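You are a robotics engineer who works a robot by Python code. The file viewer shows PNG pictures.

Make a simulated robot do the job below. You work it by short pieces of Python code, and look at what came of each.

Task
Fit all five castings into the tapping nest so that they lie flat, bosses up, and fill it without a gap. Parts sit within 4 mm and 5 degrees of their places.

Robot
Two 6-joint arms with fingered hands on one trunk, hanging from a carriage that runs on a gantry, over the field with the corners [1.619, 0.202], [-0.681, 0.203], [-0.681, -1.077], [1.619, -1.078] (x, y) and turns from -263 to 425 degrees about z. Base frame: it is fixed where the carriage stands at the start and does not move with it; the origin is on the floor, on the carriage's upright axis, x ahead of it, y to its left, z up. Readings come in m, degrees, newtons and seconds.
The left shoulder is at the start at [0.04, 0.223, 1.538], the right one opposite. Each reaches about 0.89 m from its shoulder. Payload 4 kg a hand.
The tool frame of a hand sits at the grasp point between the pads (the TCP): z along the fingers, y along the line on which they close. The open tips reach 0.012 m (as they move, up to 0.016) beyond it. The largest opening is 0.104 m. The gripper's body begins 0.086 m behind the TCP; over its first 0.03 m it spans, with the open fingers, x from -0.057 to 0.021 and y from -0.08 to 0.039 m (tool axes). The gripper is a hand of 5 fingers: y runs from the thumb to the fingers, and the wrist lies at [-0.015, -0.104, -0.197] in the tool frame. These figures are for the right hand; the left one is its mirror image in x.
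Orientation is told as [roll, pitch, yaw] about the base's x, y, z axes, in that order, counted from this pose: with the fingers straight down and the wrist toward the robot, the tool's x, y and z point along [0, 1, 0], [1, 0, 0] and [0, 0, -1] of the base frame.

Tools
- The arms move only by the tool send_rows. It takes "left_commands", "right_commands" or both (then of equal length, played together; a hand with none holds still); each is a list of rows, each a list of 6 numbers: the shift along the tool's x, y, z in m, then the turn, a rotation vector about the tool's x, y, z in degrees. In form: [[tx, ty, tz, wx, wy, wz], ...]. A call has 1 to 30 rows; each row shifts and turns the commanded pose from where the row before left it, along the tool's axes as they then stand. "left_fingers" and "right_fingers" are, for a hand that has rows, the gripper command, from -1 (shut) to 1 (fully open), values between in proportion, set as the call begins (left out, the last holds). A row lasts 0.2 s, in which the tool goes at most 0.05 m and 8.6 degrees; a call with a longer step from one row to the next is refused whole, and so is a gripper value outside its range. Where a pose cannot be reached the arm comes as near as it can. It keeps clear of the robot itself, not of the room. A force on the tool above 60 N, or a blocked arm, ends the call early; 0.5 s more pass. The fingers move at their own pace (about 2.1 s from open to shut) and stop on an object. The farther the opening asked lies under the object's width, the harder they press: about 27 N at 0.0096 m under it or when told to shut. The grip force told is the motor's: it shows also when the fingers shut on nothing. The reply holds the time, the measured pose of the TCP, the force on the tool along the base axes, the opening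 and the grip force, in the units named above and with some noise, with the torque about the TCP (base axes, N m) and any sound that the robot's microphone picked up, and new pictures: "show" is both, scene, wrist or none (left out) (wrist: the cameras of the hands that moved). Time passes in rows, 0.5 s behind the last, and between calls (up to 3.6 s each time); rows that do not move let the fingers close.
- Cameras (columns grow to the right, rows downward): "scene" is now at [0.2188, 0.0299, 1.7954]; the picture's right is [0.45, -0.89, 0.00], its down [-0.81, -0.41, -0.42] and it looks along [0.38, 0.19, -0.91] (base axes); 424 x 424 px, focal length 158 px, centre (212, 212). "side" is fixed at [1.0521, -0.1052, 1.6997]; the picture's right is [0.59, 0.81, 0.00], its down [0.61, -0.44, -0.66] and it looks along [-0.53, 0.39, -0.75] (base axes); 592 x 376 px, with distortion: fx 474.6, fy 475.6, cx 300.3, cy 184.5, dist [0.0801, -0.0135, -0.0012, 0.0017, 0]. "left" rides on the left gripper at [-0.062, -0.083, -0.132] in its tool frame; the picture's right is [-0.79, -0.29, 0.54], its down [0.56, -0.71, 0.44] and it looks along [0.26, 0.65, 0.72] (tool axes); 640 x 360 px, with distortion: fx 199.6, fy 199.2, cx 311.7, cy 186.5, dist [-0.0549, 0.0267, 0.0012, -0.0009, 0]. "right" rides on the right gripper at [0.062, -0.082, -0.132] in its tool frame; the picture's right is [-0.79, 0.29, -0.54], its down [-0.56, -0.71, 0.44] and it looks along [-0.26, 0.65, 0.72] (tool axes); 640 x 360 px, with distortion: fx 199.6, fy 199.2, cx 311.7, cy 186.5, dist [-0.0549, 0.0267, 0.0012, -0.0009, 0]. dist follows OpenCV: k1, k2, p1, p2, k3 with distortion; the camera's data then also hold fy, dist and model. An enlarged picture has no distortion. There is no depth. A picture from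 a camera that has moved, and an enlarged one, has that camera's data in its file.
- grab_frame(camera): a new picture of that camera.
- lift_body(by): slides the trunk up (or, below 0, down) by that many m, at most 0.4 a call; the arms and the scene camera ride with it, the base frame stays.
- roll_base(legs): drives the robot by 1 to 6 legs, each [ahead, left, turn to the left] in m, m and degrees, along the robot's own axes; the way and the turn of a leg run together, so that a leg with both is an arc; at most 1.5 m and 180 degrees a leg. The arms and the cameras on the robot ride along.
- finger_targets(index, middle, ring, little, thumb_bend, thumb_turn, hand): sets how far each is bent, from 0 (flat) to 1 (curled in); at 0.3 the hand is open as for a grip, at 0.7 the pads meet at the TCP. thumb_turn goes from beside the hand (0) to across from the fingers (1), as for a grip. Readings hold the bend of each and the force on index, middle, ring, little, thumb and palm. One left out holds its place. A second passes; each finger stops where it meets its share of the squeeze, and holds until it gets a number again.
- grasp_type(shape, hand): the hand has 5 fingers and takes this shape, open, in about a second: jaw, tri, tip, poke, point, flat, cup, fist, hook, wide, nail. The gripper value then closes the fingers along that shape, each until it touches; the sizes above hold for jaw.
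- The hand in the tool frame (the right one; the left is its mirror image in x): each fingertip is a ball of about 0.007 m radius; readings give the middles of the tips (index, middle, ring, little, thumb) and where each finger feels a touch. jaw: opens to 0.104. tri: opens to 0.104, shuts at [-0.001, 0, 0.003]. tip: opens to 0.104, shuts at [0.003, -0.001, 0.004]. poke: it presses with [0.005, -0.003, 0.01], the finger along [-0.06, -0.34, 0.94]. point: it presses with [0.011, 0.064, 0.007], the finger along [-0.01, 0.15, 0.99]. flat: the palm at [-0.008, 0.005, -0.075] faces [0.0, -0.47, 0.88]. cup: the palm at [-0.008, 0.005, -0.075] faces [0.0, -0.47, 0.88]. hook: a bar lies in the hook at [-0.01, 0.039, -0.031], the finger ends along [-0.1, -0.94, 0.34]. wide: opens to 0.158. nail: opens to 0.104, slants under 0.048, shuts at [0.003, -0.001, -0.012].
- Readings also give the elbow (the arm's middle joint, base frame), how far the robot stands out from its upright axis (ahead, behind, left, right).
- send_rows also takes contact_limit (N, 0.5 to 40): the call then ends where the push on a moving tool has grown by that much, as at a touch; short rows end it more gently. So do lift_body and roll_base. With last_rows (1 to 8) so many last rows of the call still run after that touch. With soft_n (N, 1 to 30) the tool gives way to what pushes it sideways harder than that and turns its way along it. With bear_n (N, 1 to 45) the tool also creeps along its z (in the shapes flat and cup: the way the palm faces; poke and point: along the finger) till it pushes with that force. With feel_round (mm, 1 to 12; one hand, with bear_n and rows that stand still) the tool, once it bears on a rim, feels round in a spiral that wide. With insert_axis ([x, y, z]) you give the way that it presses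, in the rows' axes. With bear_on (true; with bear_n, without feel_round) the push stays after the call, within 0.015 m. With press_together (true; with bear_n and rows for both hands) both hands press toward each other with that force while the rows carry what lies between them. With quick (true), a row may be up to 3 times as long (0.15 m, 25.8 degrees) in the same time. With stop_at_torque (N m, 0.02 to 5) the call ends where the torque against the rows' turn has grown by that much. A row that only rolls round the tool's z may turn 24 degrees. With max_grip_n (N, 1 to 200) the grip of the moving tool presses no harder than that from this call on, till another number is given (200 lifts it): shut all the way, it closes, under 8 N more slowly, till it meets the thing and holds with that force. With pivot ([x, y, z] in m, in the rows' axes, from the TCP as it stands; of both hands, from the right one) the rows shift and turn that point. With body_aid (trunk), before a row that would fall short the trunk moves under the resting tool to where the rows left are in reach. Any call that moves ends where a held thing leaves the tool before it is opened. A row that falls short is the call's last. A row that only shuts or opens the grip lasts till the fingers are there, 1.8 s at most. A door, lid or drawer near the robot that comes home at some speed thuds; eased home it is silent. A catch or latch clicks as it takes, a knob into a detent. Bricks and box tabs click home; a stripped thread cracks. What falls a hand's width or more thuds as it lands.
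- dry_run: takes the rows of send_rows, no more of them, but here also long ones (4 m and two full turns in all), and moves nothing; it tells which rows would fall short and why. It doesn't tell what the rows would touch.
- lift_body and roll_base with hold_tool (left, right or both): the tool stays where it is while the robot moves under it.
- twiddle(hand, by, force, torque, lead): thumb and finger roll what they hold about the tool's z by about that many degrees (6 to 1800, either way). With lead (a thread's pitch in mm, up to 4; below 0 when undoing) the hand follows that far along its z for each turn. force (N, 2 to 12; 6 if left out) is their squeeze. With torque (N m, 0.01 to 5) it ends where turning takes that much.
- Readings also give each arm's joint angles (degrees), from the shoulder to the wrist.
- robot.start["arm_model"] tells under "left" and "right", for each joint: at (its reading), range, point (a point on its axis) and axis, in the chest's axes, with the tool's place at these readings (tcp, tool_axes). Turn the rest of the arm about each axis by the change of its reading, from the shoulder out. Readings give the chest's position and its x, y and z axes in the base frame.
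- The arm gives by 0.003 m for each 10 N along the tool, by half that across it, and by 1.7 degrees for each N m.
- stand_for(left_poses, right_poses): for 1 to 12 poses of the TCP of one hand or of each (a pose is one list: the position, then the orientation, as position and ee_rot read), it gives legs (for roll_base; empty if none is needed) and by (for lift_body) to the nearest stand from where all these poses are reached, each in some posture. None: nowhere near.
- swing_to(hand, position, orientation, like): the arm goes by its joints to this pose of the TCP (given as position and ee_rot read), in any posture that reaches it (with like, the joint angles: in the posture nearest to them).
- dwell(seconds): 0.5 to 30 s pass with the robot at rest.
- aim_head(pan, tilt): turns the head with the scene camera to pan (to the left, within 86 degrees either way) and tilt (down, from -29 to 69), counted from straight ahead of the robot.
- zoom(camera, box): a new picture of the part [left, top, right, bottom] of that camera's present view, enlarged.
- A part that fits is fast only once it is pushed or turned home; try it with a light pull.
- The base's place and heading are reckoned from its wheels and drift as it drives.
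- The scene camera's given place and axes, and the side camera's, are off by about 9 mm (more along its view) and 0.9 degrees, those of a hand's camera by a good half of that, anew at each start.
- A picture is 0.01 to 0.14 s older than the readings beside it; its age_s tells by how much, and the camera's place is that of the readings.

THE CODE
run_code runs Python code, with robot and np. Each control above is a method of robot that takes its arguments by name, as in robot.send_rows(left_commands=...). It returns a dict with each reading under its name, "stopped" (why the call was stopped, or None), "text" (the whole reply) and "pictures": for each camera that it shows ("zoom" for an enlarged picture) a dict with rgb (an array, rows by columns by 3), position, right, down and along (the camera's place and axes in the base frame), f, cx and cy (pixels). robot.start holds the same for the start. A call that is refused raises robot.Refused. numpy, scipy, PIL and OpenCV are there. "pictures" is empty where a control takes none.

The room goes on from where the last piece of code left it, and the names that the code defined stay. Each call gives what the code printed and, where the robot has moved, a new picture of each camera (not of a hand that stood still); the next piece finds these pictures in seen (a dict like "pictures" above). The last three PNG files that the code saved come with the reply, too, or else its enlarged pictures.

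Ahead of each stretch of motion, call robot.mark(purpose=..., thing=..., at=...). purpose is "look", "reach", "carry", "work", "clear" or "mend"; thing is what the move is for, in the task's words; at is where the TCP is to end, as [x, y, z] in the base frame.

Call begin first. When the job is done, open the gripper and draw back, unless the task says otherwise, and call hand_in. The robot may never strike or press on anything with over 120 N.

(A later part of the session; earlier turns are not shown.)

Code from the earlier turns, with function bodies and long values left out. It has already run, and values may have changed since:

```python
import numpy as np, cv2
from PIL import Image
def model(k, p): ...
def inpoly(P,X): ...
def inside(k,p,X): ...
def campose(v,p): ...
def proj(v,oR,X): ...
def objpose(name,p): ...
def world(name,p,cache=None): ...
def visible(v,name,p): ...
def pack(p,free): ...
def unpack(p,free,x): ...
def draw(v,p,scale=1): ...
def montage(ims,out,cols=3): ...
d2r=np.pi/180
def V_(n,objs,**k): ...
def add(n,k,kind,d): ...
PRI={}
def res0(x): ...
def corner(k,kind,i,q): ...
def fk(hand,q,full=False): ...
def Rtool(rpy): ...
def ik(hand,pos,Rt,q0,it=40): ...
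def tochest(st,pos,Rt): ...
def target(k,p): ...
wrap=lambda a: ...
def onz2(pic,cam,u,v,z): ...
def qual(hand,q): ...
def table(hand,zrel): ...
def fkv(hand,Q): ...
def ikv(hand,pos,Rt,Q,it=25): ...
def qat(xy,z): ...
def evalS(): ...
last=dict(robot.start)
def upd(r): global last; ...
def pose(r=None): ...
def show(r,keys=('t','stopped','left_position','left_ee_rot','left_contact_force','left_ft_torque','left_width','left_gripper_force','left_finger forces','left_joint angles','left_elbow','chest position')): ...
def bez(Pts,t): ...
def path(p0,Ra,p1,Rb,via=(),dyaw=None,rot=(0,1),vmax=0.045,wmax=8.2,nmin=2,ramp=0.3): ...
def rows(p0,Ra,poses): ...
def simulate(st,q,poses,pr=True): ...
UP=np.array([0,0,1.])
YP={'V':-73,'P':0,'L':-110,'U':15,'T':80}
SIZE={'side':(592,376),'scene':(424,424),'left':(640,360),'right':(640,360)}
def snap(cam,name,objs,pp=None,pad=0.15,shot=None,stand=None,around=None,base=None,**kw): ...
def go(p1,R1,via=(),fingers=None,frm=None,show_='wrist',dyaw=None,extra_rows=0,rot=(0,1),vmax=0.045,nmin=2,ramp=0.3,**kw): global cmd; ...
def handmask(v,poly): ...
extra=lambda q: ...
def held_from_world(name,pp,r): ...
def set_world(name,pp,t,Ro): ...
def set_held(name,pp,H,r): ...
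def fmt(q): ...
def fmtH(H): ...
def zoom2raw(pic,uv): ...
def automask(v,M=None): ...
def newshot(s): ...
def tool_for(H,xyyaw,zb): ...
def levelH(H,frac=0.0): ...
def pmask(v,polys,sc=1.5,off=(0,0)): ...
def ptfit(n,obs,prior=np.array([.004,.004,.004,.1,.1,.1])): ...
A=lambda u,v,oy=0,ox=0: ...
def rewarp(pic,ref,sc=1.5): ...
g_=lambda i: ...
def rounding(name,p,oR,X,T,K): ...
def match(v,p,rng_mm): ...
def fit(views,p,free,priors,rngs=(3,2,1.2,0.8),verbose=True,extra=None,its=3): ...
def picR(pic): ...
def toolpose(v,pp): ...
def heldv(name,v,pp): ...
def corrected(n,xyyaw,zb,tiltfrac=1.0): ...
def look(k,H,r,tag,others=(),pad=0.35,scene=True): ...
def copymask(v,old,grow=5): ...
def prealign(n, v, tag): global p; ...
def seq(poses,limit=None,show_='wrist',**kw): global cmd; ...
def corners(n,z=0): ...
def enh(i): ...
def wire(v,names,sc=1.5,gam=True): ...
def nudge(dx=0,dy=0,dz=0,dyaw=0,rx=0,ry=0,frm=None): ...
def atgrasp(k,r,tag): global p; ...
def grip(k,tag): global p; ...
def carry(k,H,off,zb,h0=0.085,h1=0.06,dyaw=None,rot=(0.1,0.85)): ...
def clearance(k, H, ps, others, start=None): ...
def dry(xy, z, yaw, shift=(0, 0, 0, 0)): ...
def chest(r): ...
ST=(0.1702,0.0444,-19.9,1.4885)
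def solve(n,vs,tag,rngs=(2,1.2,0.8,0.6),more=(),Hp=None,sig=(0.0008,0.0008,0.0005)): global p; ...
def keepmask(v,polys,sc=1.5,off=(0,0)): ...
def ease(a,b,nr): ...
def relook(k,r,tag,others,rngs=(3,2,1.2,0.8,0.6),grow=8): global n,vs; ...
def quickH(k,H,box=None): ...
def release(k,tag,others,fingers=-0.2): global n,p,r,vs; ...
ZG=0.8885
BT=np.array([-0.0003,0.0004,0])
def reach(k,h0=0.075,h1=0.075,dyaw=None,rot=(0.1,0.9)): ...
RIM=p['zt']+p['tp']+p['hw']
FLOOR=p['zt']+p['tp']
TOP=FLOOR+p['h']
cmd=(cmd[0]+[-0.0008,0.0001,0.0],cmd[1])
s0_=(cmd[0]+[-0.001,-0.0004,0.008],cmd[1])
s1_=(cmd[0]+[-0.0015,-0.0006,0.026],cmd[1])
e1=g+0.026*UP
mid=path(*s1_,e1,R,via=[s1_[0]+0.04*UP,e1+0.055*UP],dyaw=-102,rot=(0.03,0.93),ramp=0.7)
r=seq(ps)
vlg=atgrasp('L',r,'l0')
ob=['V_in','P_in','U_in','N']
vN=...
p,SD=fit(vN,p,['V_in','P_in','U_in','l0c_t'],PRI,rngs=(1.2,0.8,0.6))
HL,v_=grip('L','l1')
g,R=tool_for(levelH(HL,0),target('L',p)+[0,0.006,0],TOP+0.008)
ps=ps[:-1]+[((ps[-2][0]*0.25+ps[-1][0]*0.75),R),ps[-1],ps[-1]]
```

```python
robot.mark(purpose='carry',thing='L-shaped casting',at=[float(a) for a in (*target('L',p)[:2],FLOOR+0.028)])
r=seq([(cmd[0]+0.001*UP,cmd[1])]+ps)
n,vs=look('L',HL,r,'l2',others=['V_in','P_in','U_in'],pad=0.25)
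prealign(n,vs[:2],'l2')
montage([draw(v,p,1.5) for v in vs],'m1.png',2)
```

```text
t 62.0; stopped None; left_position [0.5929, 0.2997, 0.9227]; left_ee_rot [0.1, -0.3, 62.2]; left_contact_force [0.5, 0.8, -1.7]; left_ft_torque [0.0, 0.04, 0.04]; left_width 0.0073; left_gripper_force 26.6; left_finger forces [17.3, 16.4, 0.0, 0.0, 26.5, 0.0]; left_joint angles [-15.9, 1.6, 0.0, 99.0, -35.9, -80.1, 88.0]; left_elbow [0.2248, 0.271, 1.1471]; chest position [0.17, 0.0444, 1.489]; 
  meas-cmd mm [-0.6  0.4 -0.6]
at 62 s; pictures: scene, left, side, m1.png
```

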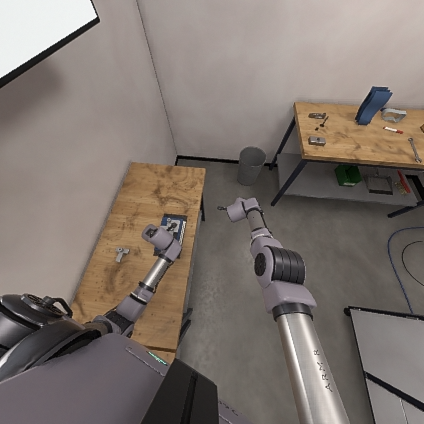

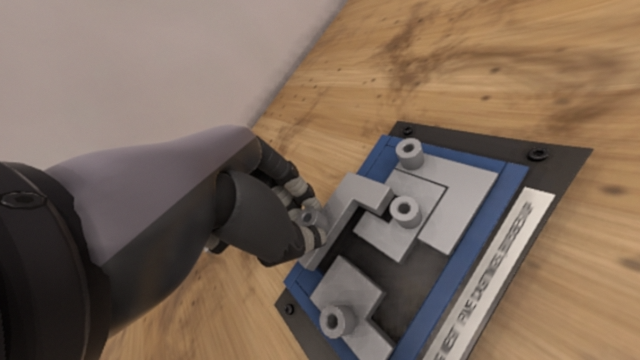

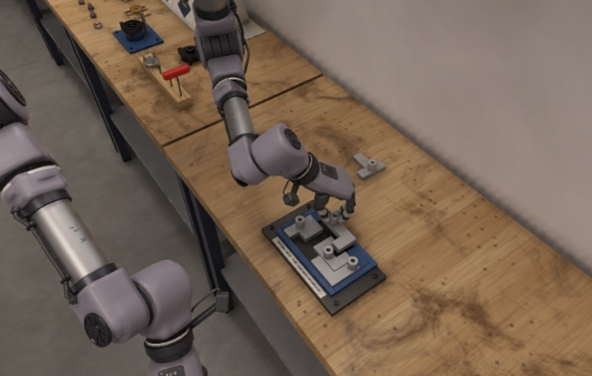

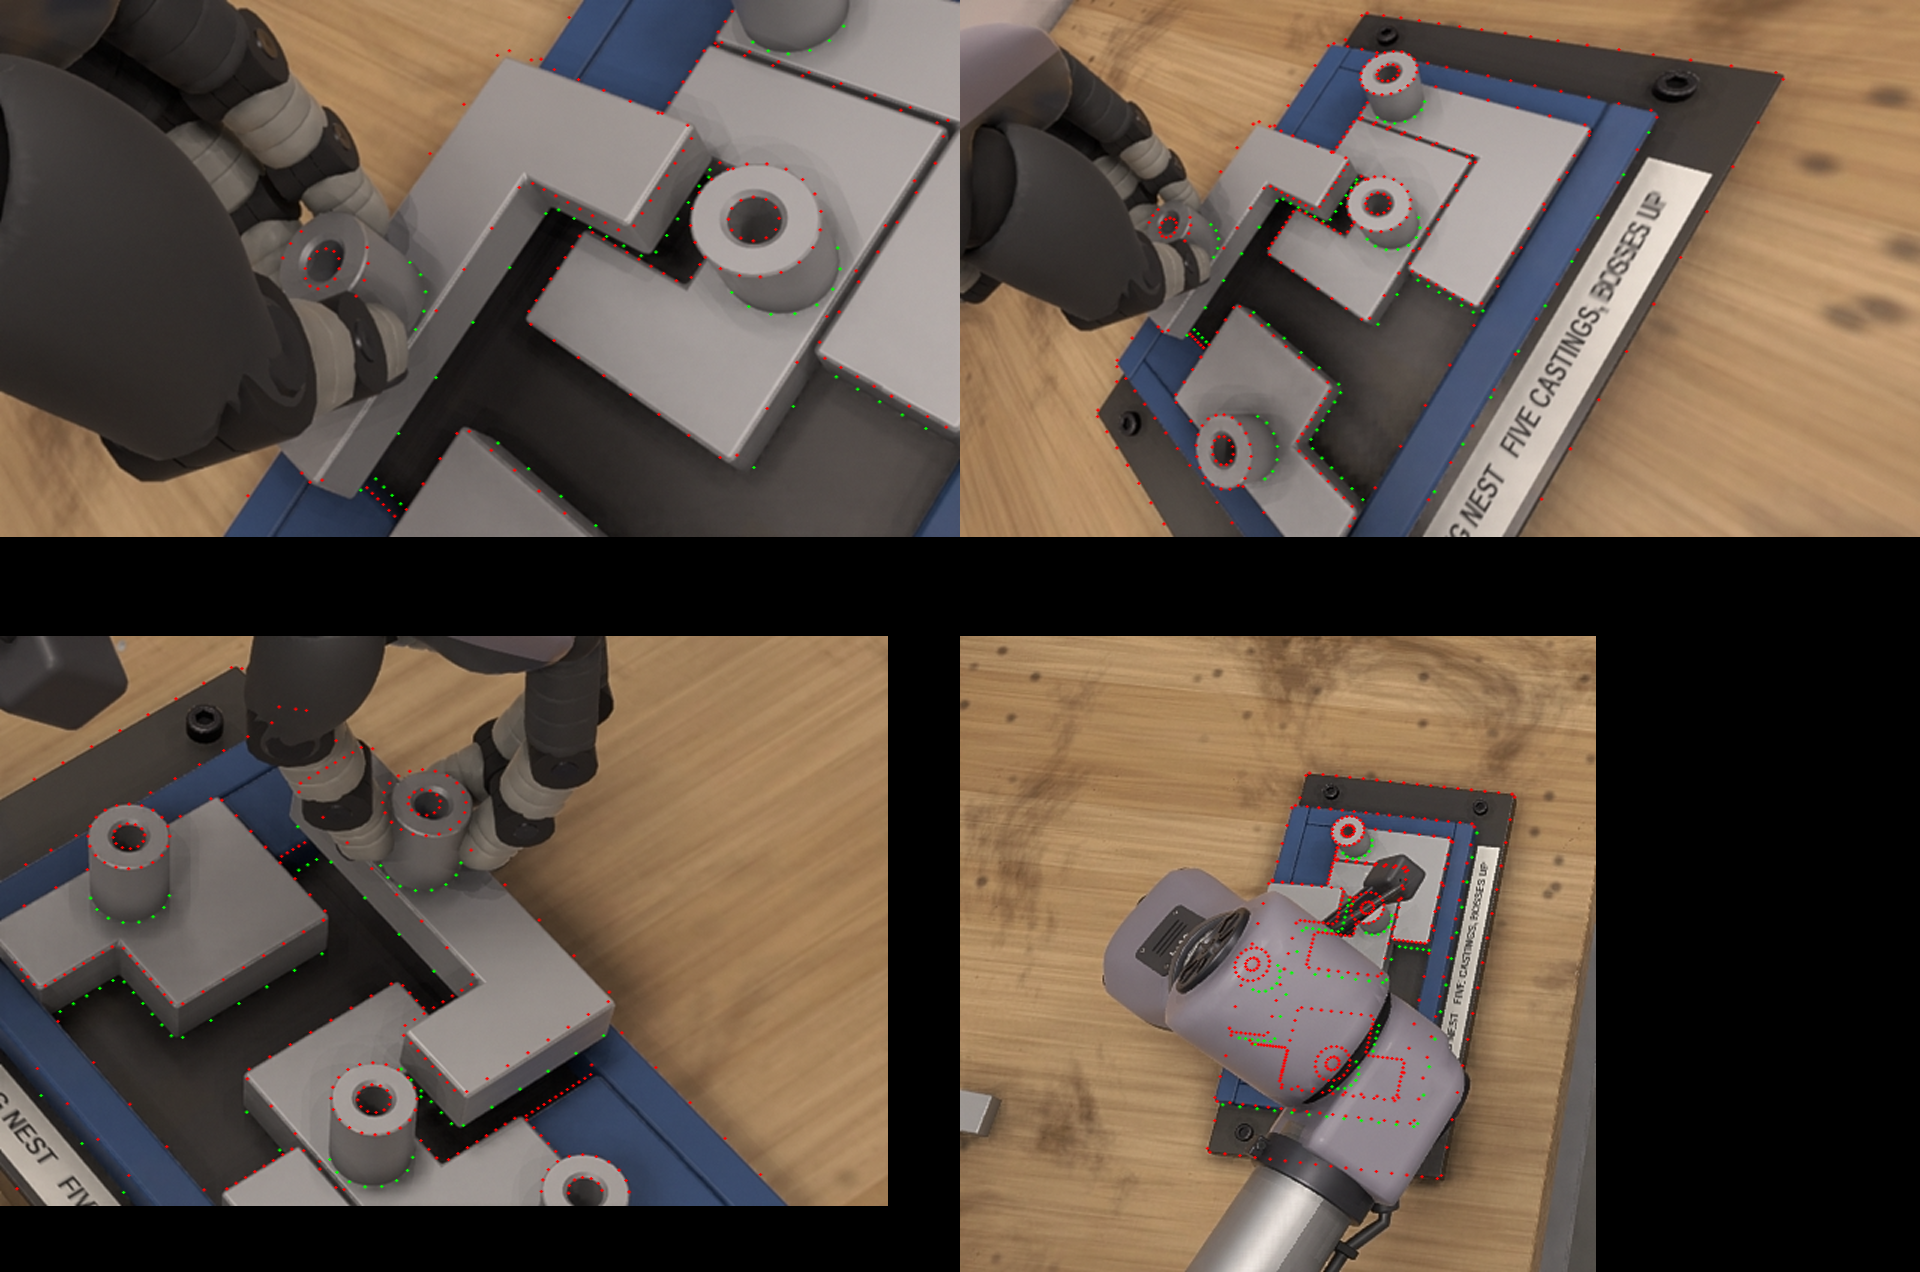

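```python
pmask(vs[2],[[(0,636),(620,636),(615,720),(595,790),(560,840),(515,872),(475,872),(462,845),(475,810),(460,770),(430,768),(430,700),(385,680),(360,725),(380,770),(392,820),(392,860),(350,866),(310,835),(285,790),(245,760),(240,700),(130,700),(80,735),(0,720)]],off=(0,636))
keepmask(vs[3],[[(1260,760),(1540,770),(1480,1040),(1440,1040),(1392,985),(1395,945),(1430,905),(1430,850),(1385,848),(1345,890),(1325,915),(1262,895)]],off=(960,636))
solve(n,vs,'l2',rngs=(3,2,1.2,0.8,0.6),more=['l2c_t'],Hp=HL);print(corners(n))
montage([wire(v,[n,'N','U_in']) for v in (vs[0],vs[2])],'m1.png',2)
```

```text
ll2_a: L_l2 n=70 med=0.12; N n=12 med=0.29; V_in n=36 med=0.23; P_in n=13 med=0.19; U_in n=92 med=0.15; 
ll2_b: L_l2 n=71 med=0.16; N n=108 med=0.23; V_in n=82 med=0.16; P_in n=92 med=0.13; U_in n=89 med=0.13; 
sl2: L_l2 n=84 med=0.16; N n=49 med=0.12; V_in n=29 med=0.10; P_in n=94 med=0.22; U_in n=71 med=0.11; 
cl2: L_l2 n=12 med=0.11; N n=77 med=0.10; V_in n=71 med=0.19; U_in n=10 med=0.10; 
L_l2 xyz [594.5 298.4 894.6] mm yaw 181.30 tilt [-2.59  3.2 ] | sd xyz [0.1 0.2 0.3] mm yaw 0.24 tilt [0.36 0.35]
shot [ 0.78 -0.73 -0.56] [-0.07 -0.02  0.03]
off target mm [-1.02  4.15] yaw 1.25
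in tool [-1.5  0.8 28.4] mm, yaw 119.02, up [-1.43  3.94] | tool by camera - cmd [-0.6 -1.1 -0.3] [ 0.22  0.1  -0.12]
[[118.4 101.1  18.2]
 [ 23.3  99.2  23.6]
 [ 23.9  76.1  24.6]
 [ 95.9  77.6  20.5]
 [ 96.5  53.6  21.5]
 [119.5  54.   20.2]]
at 62 s; pictures: m1.png
```

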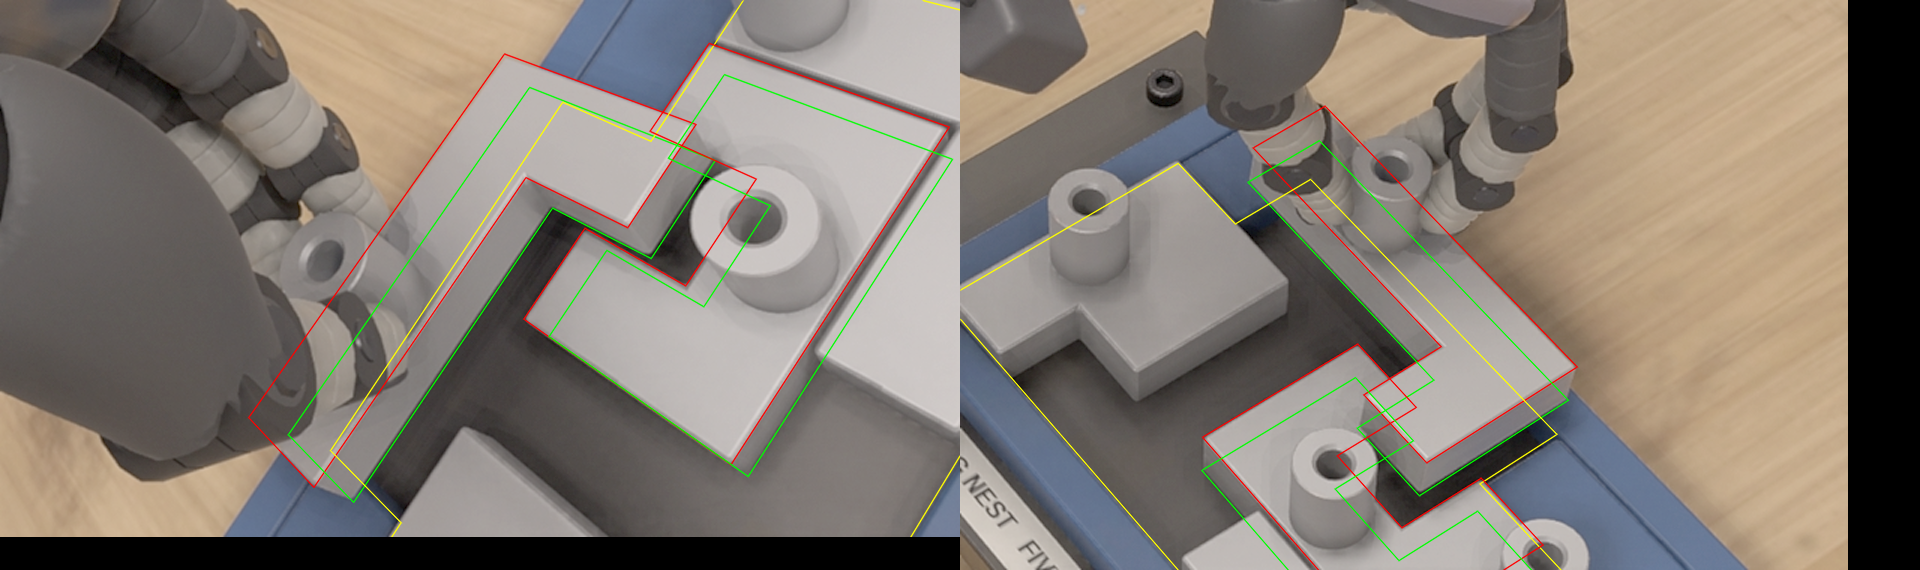

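```python
tg=target('L',p)
a_=corrected(n,tg+[0.0004,0.0016,-0.2*d2r],TOP+0.0015);b_=corrected(n,tg+[0.0004,0.0016,-0.2*d2r],RIM+0.0020)
r=seq(ease(cmd,a_,3)[:2]+[(a_[0]-0.0005*UP,a_[1]),b_,b_])
relook('L',r,'l3',['V_in','P_in','U_in'])
```

```text
t 63.2; stopped None; left_position [0.5942, 0.295, 0.9117]; left_ee_rot [-1.8, -3.7, 60.8]; left_contact_force [-0.1, 0.5, -0.1]; left_ft_torque [-0.04, 0.03, 0.0]; left_width 0.0072; left_gripper_force 26.7; left_finger forces [17.9, 16.5, 0.0, 0.1, 27.2, 0.1]; left_joint angles [-17.0, -0.3, 0.0, 95.9, -42.0, -74.2, 91.4]; left_elbow [0.2153, 0.2612, 1.1514]; chest position [0.1701, 0.0444, 1.489]; 
  meas-cmd mm [ 0.9 -0.6 -1.7]
ll3_a: L_l3 n=53 med=0.18; N n=11 med=0.08; V_in n=39 med=0.24; P_in n=16 med=0.26; U_in n=79 med=0.26; 
ll3_b: L_l3 n=54 med=0.15; N n=104 med=0.17; V_in n=80 med=0.18; P_in n=89 med=0.23; U_in n=84 med=0.36; 
sl3: L_l3 n=53 med=0.17; N n=74 med=0.21; V_in n=64 med=0.12; P_in n=100 med=0.21; U_in n=75 med=0.31; 
cl3: L_l3 n=7 med=0.08; N n=76 med=0.16; V_in n=65 med=0.19; U_in n=10 med=0.60; 
L_l3 xyz [596.8 294.9 884.7] mm yaw 176.40 tilt [-0.35 -0.89] | sd xyz [0.1 0.2 0.3] mm yaw 0.27 tilt [0.49 0.34]
shot [-0.42 -0.07  0.98] [0.06 0.06 0.07]
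off target mm [1.21 0.65] yaw -3.66
in tool [-1.4  0.4 28.3] mm, yaw 115.58, up [-0.77  3.65] | tool by camera - cmd [ 0.3 -1.5 -0.6] [-0.05 -0.08 -0.09]
[[121.7  92.6  13.1]
 [ 26.6  98.7  11.5]
 [ 25.1  75.6  11.7]
 [ 97.1  71.   12.8]
 [ 95.6  47.   12.9]
 [118.6  45.5  13.3]]
at 63 s; pictures: scene, left, side, m1.png
```

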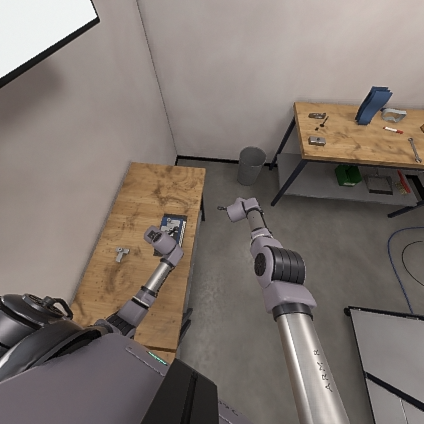

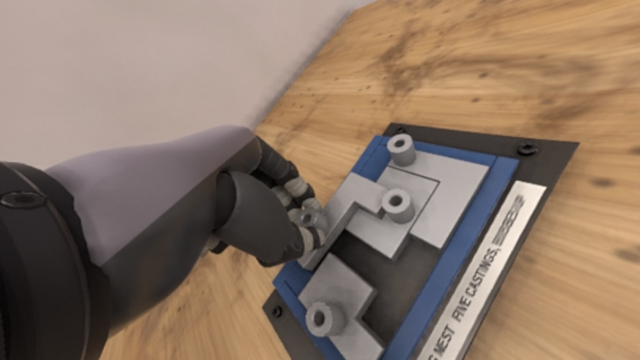

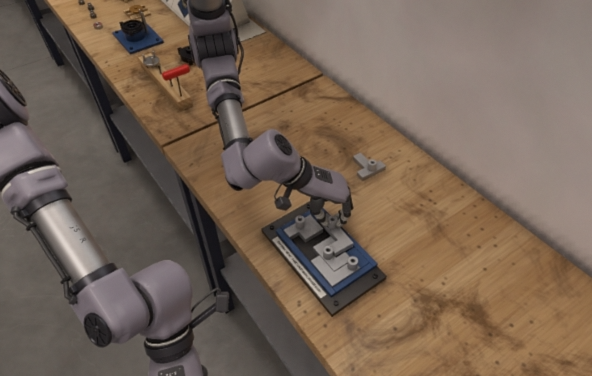

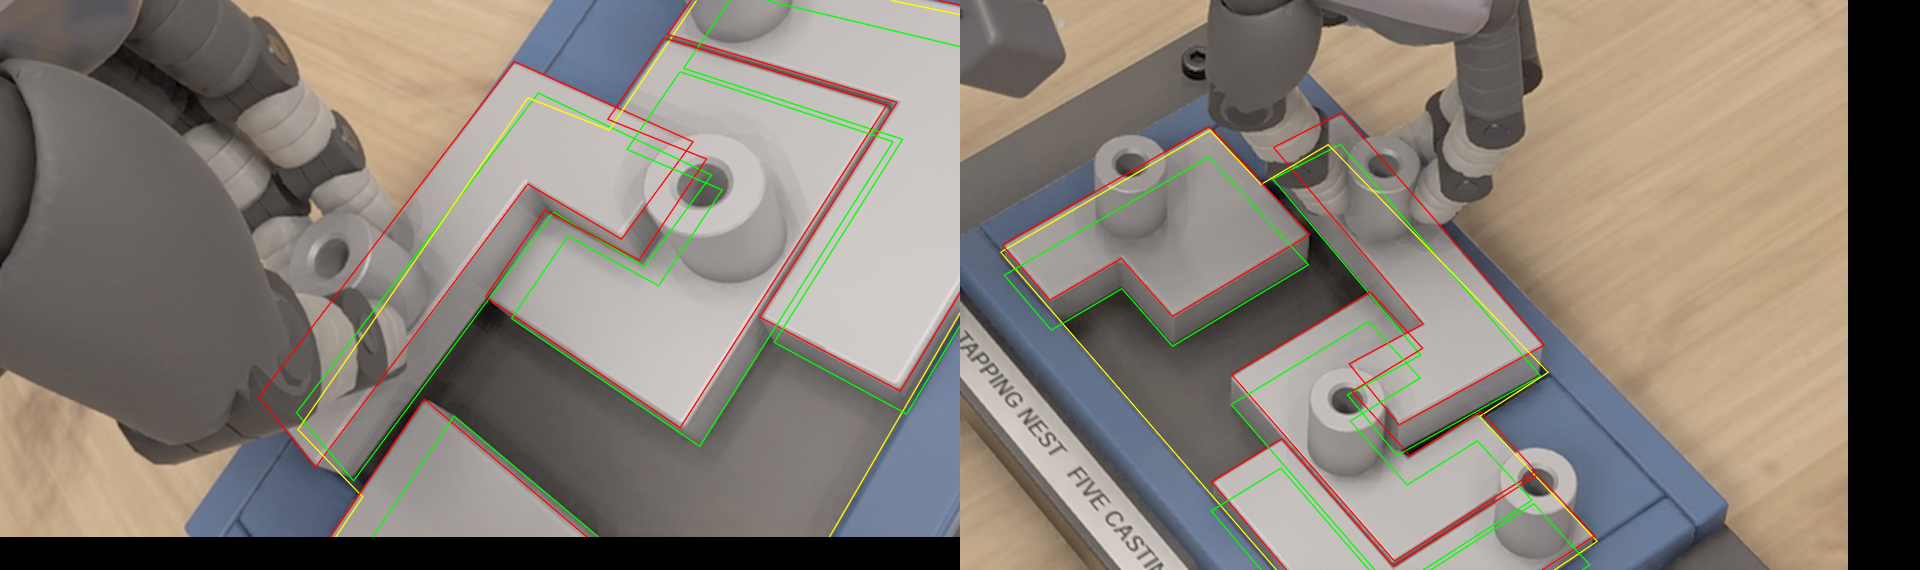

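```python
solve(n,vs,'l3',rngs=(1.5,1.2,0.8,0.6),more=['l3c_t','U_in','V_in','P_in'],Hp=HL);print(corners(n))
for k in 'VPU': print(k,(p[k+'_in']-target(k,p))*[1000,1000,1/d2r]);print(corners(k+'_in')[:,:2].T)
print(r['left_fingertips'],r['left_touch'])
```

```text
ll3_a: L_l3 n=54 med=0.17; N n=12 med=0.14; V_in n=39 med=0.18; P_in n=16 med=0.13; U_in n=87 med=0.10; 
ll3_b: L_l3 n=53 med=0.17; N n=103 med=0.14; V_in n=80 med=0.18; P_in n=87 med=0.19; U_in n=92 med=0.13; 
sl3: L_l3 n=55 med=0.17; N n=74 med=0.21; V_in n=65 med=0.12; P_in n=99 med=0.20; U_in n=80 med=0.12; 
cl3: L_l3 n=7 med=0.11; N n=81 med=0.10; V_in n=67 med=0.19; U_in n=10 med=0.09; 
L_l3 xyz [596.8 294.9 884.5] mm yaw 176.36 tilt [-0.46 -1.08] | sd xyz [0.1 0.2 0.3] mm yaw 0.27 tilt [0.48 0.33]
shot [-0.37 -0.13  0.88] [0.07 0.07 0.04]
off target mm [1.25 0.63] yaw -3.69
in tool [-1.4  0.4 28.4] mm, yaw 115.58, up [-0.54  3.64] | tool by camera - cmd [ 0.4 -1.6 -0.7] [-0.05 -0.06 -0.11]
[[121.7  92.5  13.1]
 [ 26.6  98.7  11.2]
 [ 25.1  75.6  11.4]
 [ 97.1  71.   12.8]
 [ 95.6  47.   12.9]
 [118.6  45.5  13.4]]
V [ 0.5585 -0.5066 -0.5441]
[[167.9 168.6 145.5 145.1  96.9  96.7]
 [ -0.1  71.1  71.3  23.2  23.6   0.5]]
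P [ 0.2679 -0.4984 -0.4136]
[[ 0.5 23.6 23.8 47.8 48.2  1. ]
 [ 0.1 -0.1 24.  23.8 70.9 71.3]]
U [ 0.1865 -0.4387 -0.4613]
[[ 72.8 144.  144.4 121.3 121.1  96.   96.2  73.1]
 [ 24.4  23.8  71.   71.2  47.1  47.3  71.4  71.6]]
[[-0.0063, 0.0139, 0.0047], [0.0103, 0.0084, 0.0042], [0.0265, -0.0049, -0.0652], [0.0429, -0.007, -0.0698], [0.0007, -0.0124, 0.003]] [[-0.0051, 0.0103, 0.0045], [0.0072, 0.0061, 0.0055], None, None, [0.0014, -0.0083, 0.003]]
at 63 s; pictures: none, as the robot has not moved
```

```python
robot.mark(purpose='mend',thing='L-shaped casting',at=[float(a) for a in cmd[0]])
r=seq([nudge(-0.3,0.4,1.8,1.0),nudge(-0.9,0.5,1.8,3.0),nudge(-0.9,0.3,0.6,3.2),nudge(-0.9,0.2,-0.2,3.2)])
def relook(k,r,tag,others,rngs=(3,2,1.2,0.8,0.6),grow=8):
    global n,vs
    old=vs;H=heldv(n,vs[0],p);n,vs=look(k,H,r,tag,others=others,pad=0.25)
    for i,g_ in ((2,grow),(3,3)):
        if 'mask' in old[i]: copymask(vs[i],old[i],g_)
    prealign(n,vs[:2],tag);solve(n,vs,tag,rngs=rngs[:2],more=[tag+'c_t'],Hp=H)
    for o in others: PRI[o]=(p[o].copy(),np.array([0.0007,0.0007,0.015]))
    solve(n,vs,tag,rngs=rngs[2:],more=[tag+'c_t',*others],Hp=H);print(corners(n))
    for o in others: print(o,((p[o]-target(o[0],p))*[1000,1000,1/d2r]).round(2),corners(o)[:,:2].tolist())
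    montage([wire(v,[n,'N',*others]) for v in (vs[0],vs[2])],'m1.png',2)
relook('L',r,'l4',['V_in','P_in','U_in'],grow=0)
```

```text
t 64.5; stopped None; left_position [0.5936, 0.2962, 0.9125]; left_ee_rot [-1.7, -3.7, 63.9]; left_contact_force [0.6, 0.6, -1.3]; left_ft_torque [-0.01, 0.01, 0.0]; left_width 0.0075; left_gripper_force 26.8; left_finger forces [17.3, 14.8, 0.1, 0.1, 26.7, 0.0]; left_joint angles [-16.1, -0.4, 0.0, 95.2, -42.1, -76.3, 93.5]; left_elbow [0.2203, 0.2608, 1.1501]; chest position [0.17, 0.0444, 1.489]; 
  meas-cmd mm [ 1.2  0.4 -0.7]
ll4_a: L_l4 n=62 med=0.24; N n=7 med=0.38; V_in n=37 med=0.23; P_in n=13 med=0.17; U_in n=93 med=0.21; 
ll4_b: L_l4 n=60 med=0.24; N n=100 med=0.23; V_in n=83 med=0.17; P_in n=93 med=0.16; U_in n=93 med=0.10; 
sl4: L_l4 n=66 med=0.22; N n=50 med=0.20; V_in n=49 med=0.10; P_in n=99 med=0.30; U_in n=80 med=0.15; 
cl4: L_l4 n=6 med=0.08; N n=79 med=0.16; V_in n=58 med=0.20; U_in n=10 med=0.07; 
L_l4 xyz [596.1 296.1 884.1] mm yaw 176.95 tilt [-0.37 -0.96] | sd xyz [0.1 0.2 0.3] mm yaw 0.22 tilt [0.41 0.29]
shot [ 0.69 -0.75  0.25] [-0.07  0.02  0.04]
off target mm [0.51 1.91] yaw -3.11
in tool [-1.2  0.3 28.4] mm, yaw 113.10, up [-0.67  3.59] | tool by camera - cmd [ 0.9 -0.7 -0.8] [-0.12 -0.01 -0.25]
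ll4_a: L_l4 n=56 med=0.14; N n=6 med=0.21; V_in n=37 med=0.17; P_in n=13 med=0.17; U_in n=88 med=0.15; 
ll4_b: L_l4 n=55 med=0.24; N n=99 med=0.14; V_in n=83 med=0.18; P_in n=92 med=0.13; U_in n=88 med=0.14; 
sl4: L_l4 n=56 med=0.16; N n=49 med=0.17; V_in n=45 med=0.07; P_in n=95 med=0.25; U_in n=75 med=0.13; 
cl4: L_l4 n=6 med=0.10; N n=79 med=0.11; V_in n=57 med=0.19; U_in n=10 med=0.10; 
L_l4 xyz [596.  296.2 884.2] mm yaw 177.03 tilt [-0.13 -0.86] | sd xyz [0.1 0.2 0.3] mm yaw 0.25 tilt [0.46 0.33]
shot [ 0.46 -0.73  0.26] [-0.07 -0.01  0.02]
off target mm [0.45 1.99] yaw -3.02
in tool [-1.2  0.4 28.3] mm, yaw 113.19, up [-0.9   3.43] | tool by camera - cmd [ 0.8 -0.6 -0.8] [-0.12 -0.05 -0.26]
[[120.8  94.6  12.5]
 [ 25.7  99.6  11.1]
 [ 24.4  76.5  11.1]
 [ 96.5  72.7  12.2]
 [ 95.2  48.7  12.3]
 [118.3  47.5  12.6]]
V_in [ 0.53 -0.52 -0.54] [[167.9, -0.2], [168.6, 71.1], [145.5, 71.3], [145.0, 23.2], [96.9, 23.6], [96.7, 0.5]]
P_in [ 0.28 -0.52 -0.41] [[0.5, 0.0], [23.6, -0.1], [23.8, 23.9], [47.8, 23.8], [48.2, 70.9], [1.0, 71.3]]
U_in [ 0.1  -0.31 -0.78] [[72.6, 24.7], [143.8, 23.8], [144.5, 70.9], [121.4, 71.2], [121.0, 47.2], [96.0, 47.5], [96.4, 71.6], [73.3, 71.9]]
at 64 s; pictures: scene, left, side, m1.png
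```

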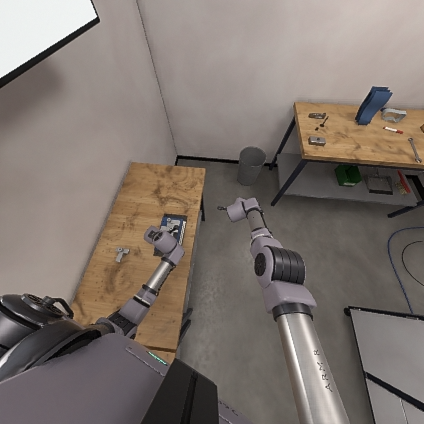

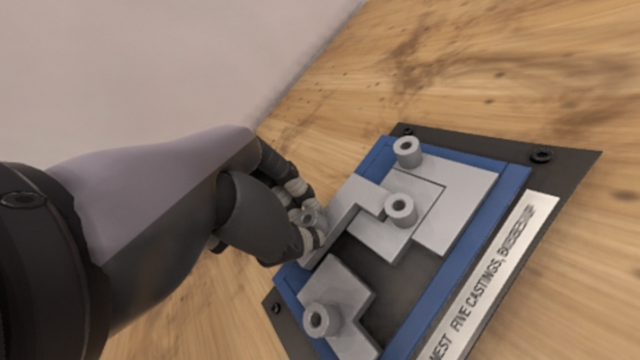

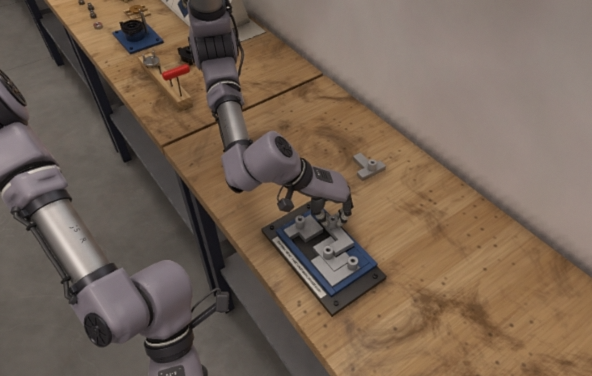

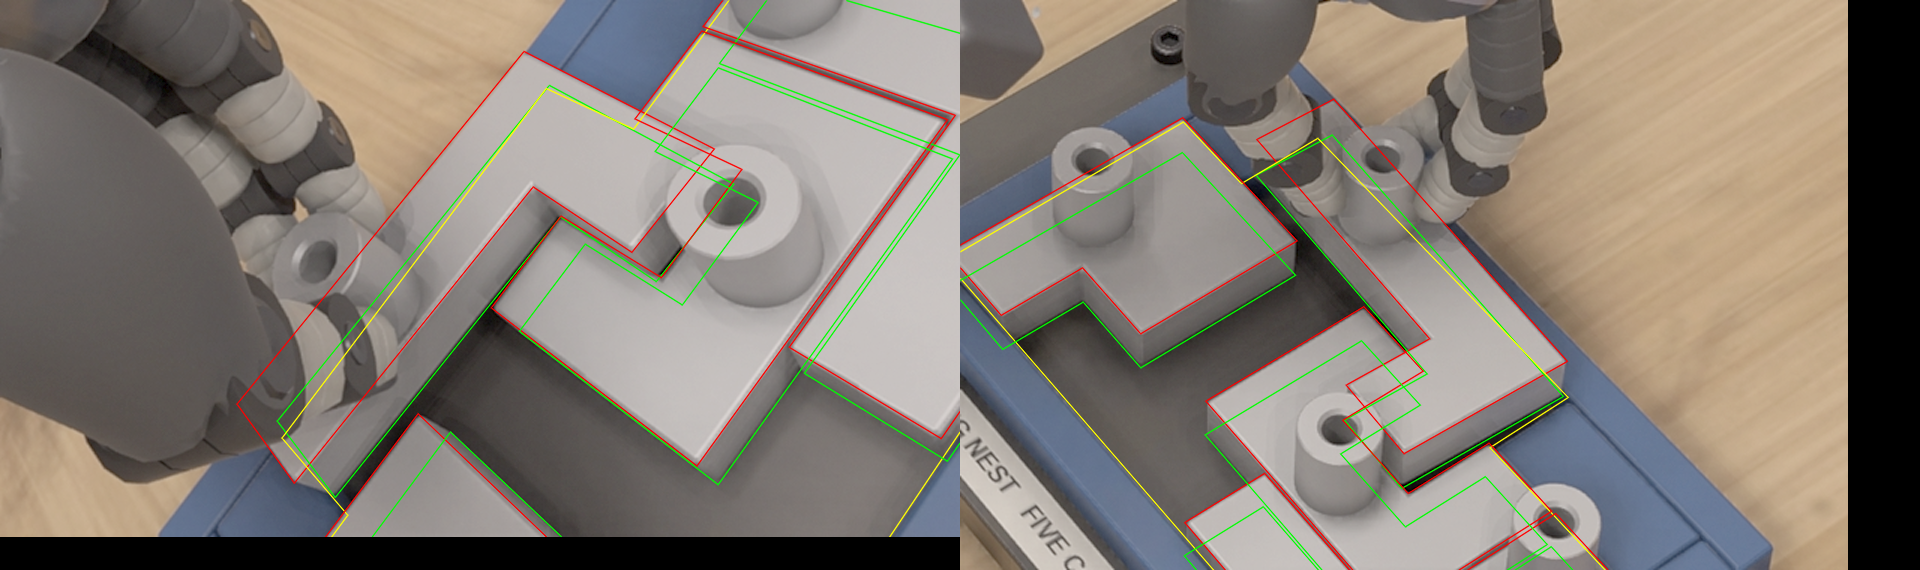

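```python
def zz(cam,X,shot=None):
    b=robot.grab_frame(camera=cam)['pictures'][cam];v=dict(pic=b,cam=cam,shot=shot);c=proj(v,campose(v,p),np.array([X]))[0];W,H=SIZE[cam]
    z=robot.zoom(camera=cam,box=[int(c[0]-W/14),int(c[1]-H/14),int(c[0]+W/14),int(c[1]+H/14)])['pictures']['zoom'];return dict(name='zz',pic=z,cam=cam,shot=shot,objs=[n,'N'])
def nestpt(x,y,z):
    tn,Rn=objpose('N',p);return tn+Rn@(np.array([x,y,z])/1000-[3.5*p['c'],2*p['c'],-p['tp']])
a1=zz('left',nestpt(100,62,16),'l4');a2=zz('left',nestpt(32,80,14),'l4');a3=zz('side',nestpt(110,65,16))
montage([wire(a1,[]),wire(a1,[n,'U_in']),wire(a2,[]),wire(a2,[n,'N']),wire(a3,[]),wire(a3,[n,'U_in'])],'m1.png',2)
```

```text
at 64 s; pictures: m1.png
```

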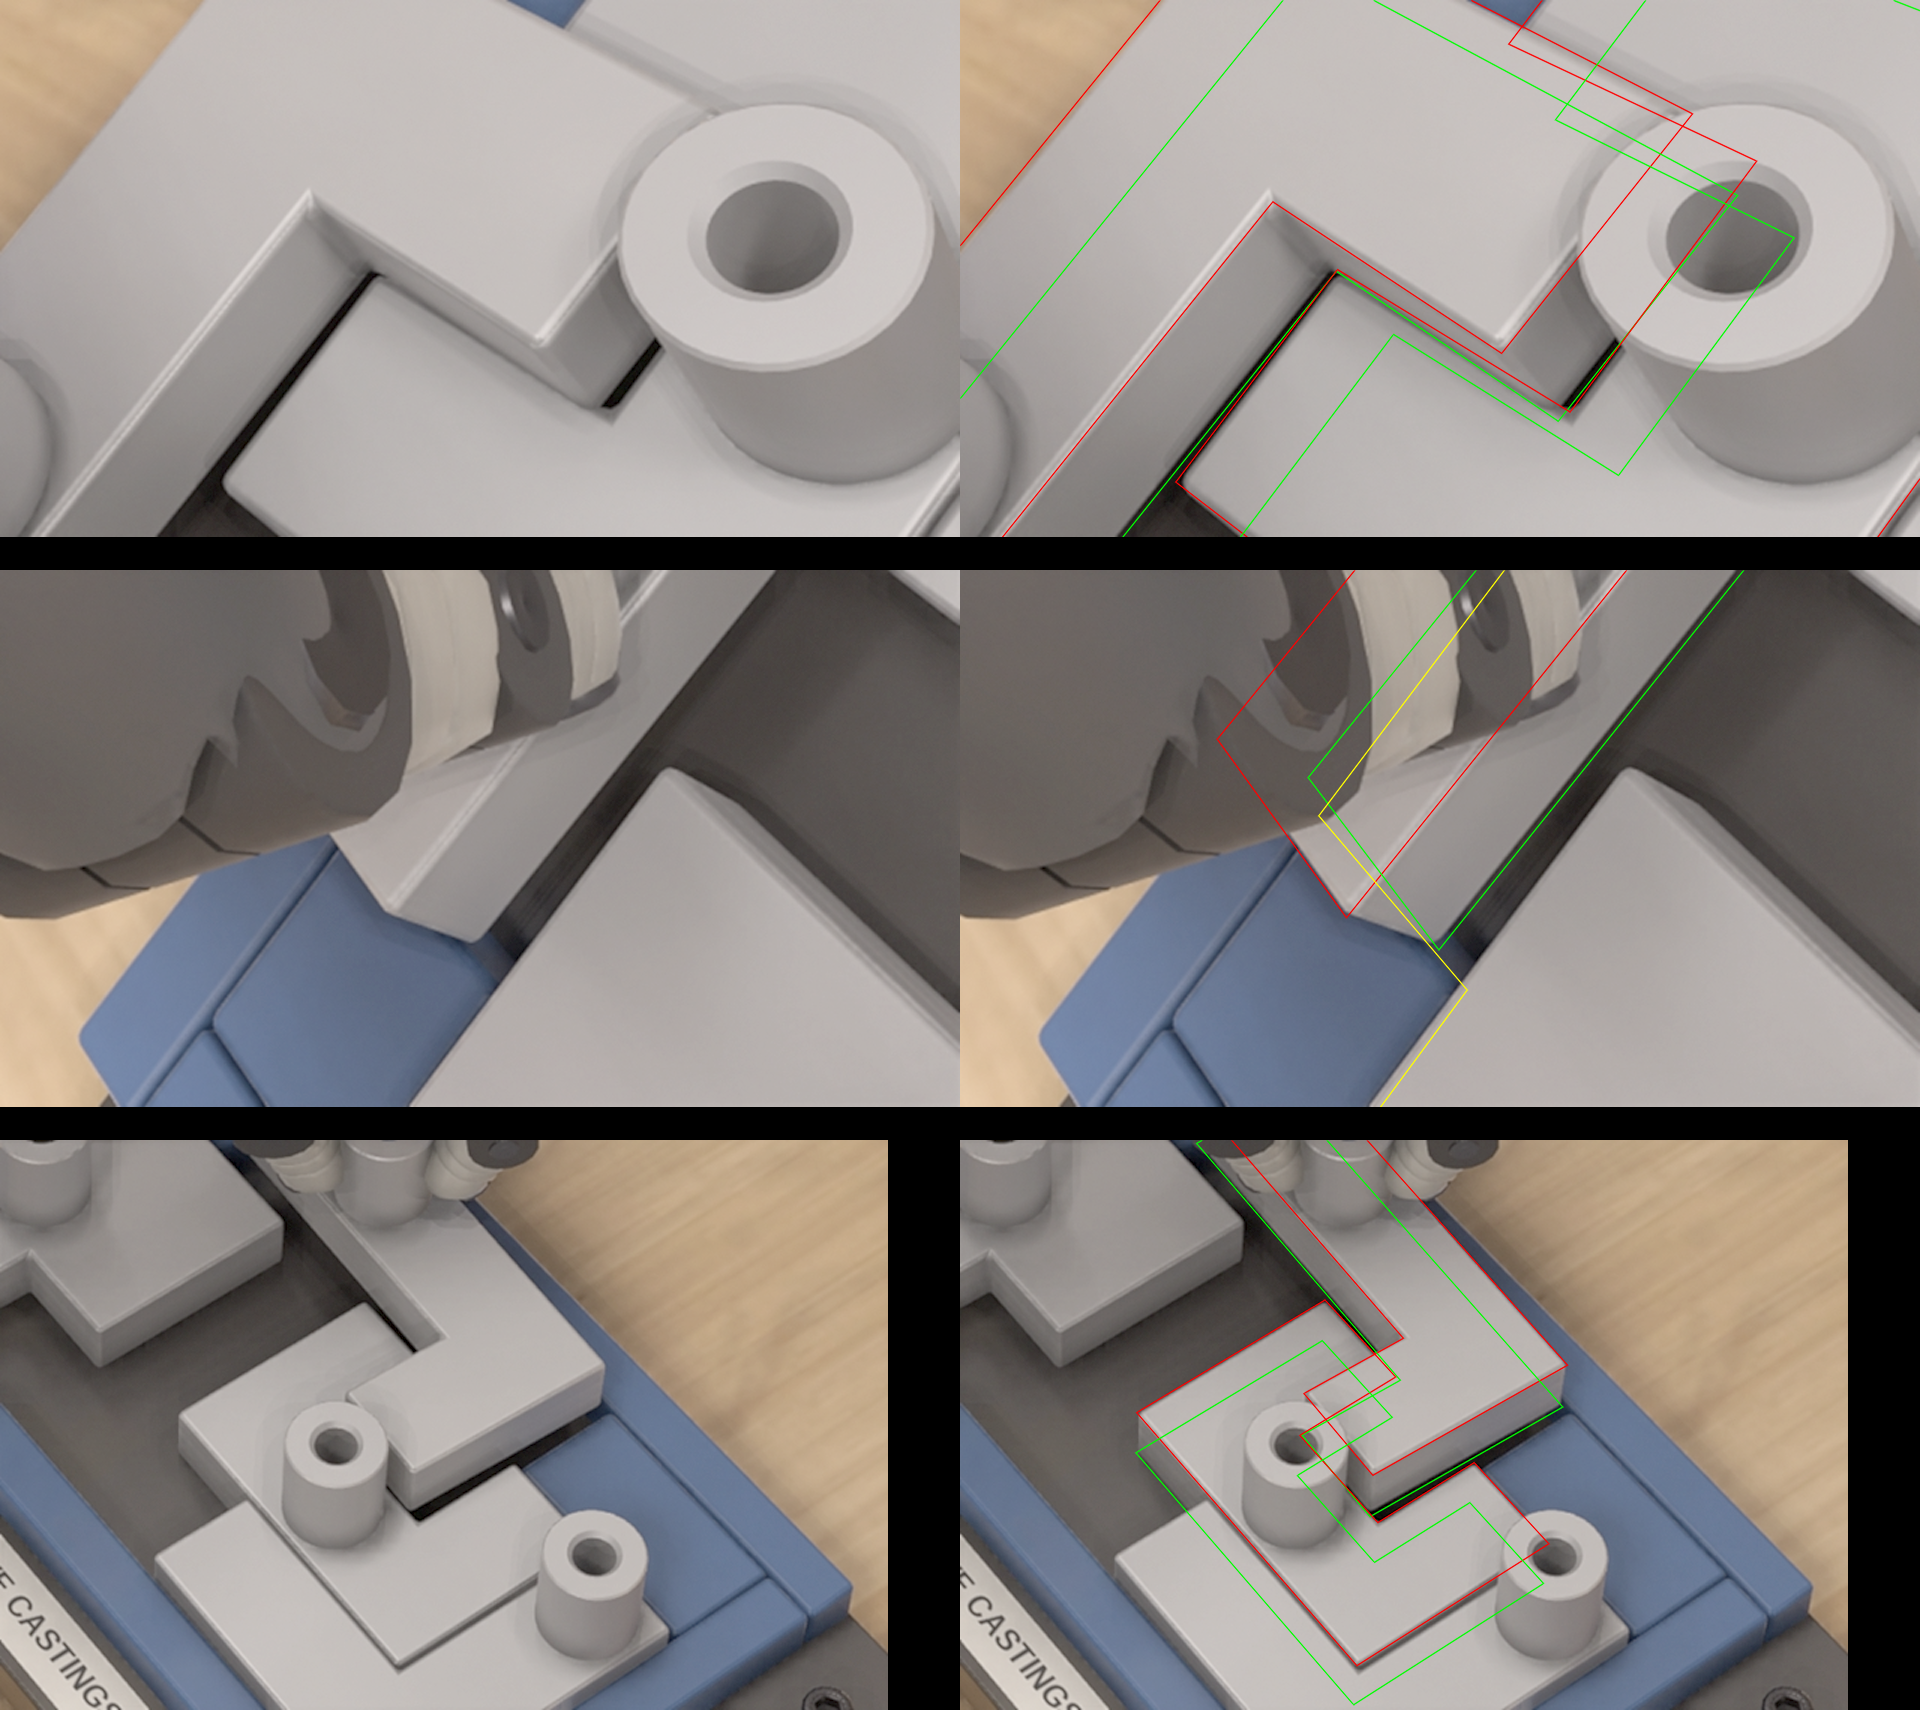

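```python
robot.mark(purpose='carry',thing='L-shaped casting',at=[float(a) for a in (*target('L',p)[:2],FLOOR+0.028)])
r=seq([nudge(0,-0.7,0.5,1.3,0,0.2),nudge(-0.2,-1.9,0.5,2.7,0,0.4),nudge(-0.3,-2.3,0.1,3.0,0,0.4)])
relook('L',r,'l5',['V_in','P_in','U_in'],grow=0)
```

```text
t 65.5; stopped None; left_position [0.5922, 0.2933, 0.9128]; left_ee_rot [-0.9, -3.8, 67.2]; left_contact_force [0.6, 0.3, -1.2]; left_ft_torque [0.03, 0.05, 0.01]; left_width 0.0073; left_gripper_force 27.2; left_finger forces [17.9, 13.4, 0.0, 0.0, 25.9, 0.1]; left_joint angles [-14.6, -1.2, 0.0, 94.0, -42.9, -79.3, 95.4]; left_elbow [0.2265, 0.2551, 1.1445]; chest position [0.1701, 0.0444, 1.489]; 
  meas-cmd mm [ 0.1 -0.2 -0.5]
ll5_a: L_l5 n=66 med=0.23; N n=4 med=0.29; V_in n=36 med=0.23; P_in n=14 med=0.19; U_in n=89 med=0.12; 
ll5_b: L_l5 n=61 med=0.18; N n=97 med=0.19; V_in n=86 med=0.20; P_in n=94 med=0.20; U_in n=91 med=0.13; 
sl5: L_l5 n=65 med=0.18; N n=49 med=0.20; V_in n=49 med=0.10; P_in n=100 med=0.30; U_in n=80 med=0.10; 
cl5: L_l5 n=3 med=0.13; N n=68 med=0.15; V_in n=51 med=0.17; U_in n=8 med=0.07; 
L_l5 xyz [594.6 294.5 884.3] mm yaw -177.13 tilt [1.46 0.83] | sd xyz [0.1 0.2 0.3] mm yaw 0.23 tilt [0.39 0.31]
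shot [ 0.67 -0.48 -0.07] [-0.02  0.07 -0.07]
off target mm [-0.95  0.32] yaw 2.82
in tool [-1.   0.5 28.3] mm, yaw 115.68, up [-2.21  2.86] | tool by camera - cmd [ 0.3 -0.5 -0.8] [0.39 0.25 0.05]
ll5_a: L_l5 n=61 med=0.16; N n=4 med=0.18; V_in n=36 med=0.16; P_in n=13 med=0.21; U_in n=86 med=0.12; 
ll5_b: L_l5 n=61 med=0.25; N n=95 med=0.14; V_in n=80 med=0.20; P_in n=91 med=0.18; U_in n=88 med=0.12; 
sl5: L_l5 n=62 med=0.17; N n=48 med=0.17; V_in n=45 med=0.10; P_in n=96 med=0.22; U_in n=76 med=0.16; 
cl5: L_l5 n=3 med=0.09; N n=68 med=0.10; V_in n=51 med=0.19; U_in n=8 med=0.09; 
L_l5 xyz [594.6 294.4 884.2] mm yaw -176.91 tilt [1.13 0.82] | sd xyz [0.1 0.3 0.3] mm yaw 0.27 tilt [0.43 0.34]
shot [ 0.55 -0.49 -0.07] [-0.04  0.04 -0.03]
off target mm [-0.98  0.2 ] yaw 3.04
in tool [-1.1  0.4 28.4] mm, yaw 115.85, up [-2.12  3.16] | tool by camera - cmd [ 0.1 -0.6 -0.8] [0.38 0.21 0.1 ]
[[118.2  99.1  11.1]
 [ 23.   94.1  12.4]
 [ 24.2  71.   11.9]
 [ 96.3  74.8  11. ]
 [ 97.6  50.8  10.5]
 [120.6  52.   10.2]]
V_in [ 0.54 -0.52 -0.54] [[167.9, -0.1], [168.6, 71.1], [145.5, 71.3], [145.0, 23.2], [96.9, 23.6], [96.7, 0.5]]
P_in [ 0.27 -0.65 -0.5 ] [[0.4, -0.1], [23.5, -0.3], [23.7, 23.8], [47.8, 23.6], [48.2, 70.7], [1.1, 71.2]]
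U_in [ 0.05 -0.27 -0.68] [[72.6, 24.7], [143.8, 23.8], [144.4, 71.0], [121.3, 71.3], [121.0, 47.2], [96.0, 47.5], [96.2, 71.6], [73.1, 71.9]]
at 65 s; pictures: scene, left, side, m1.png
```

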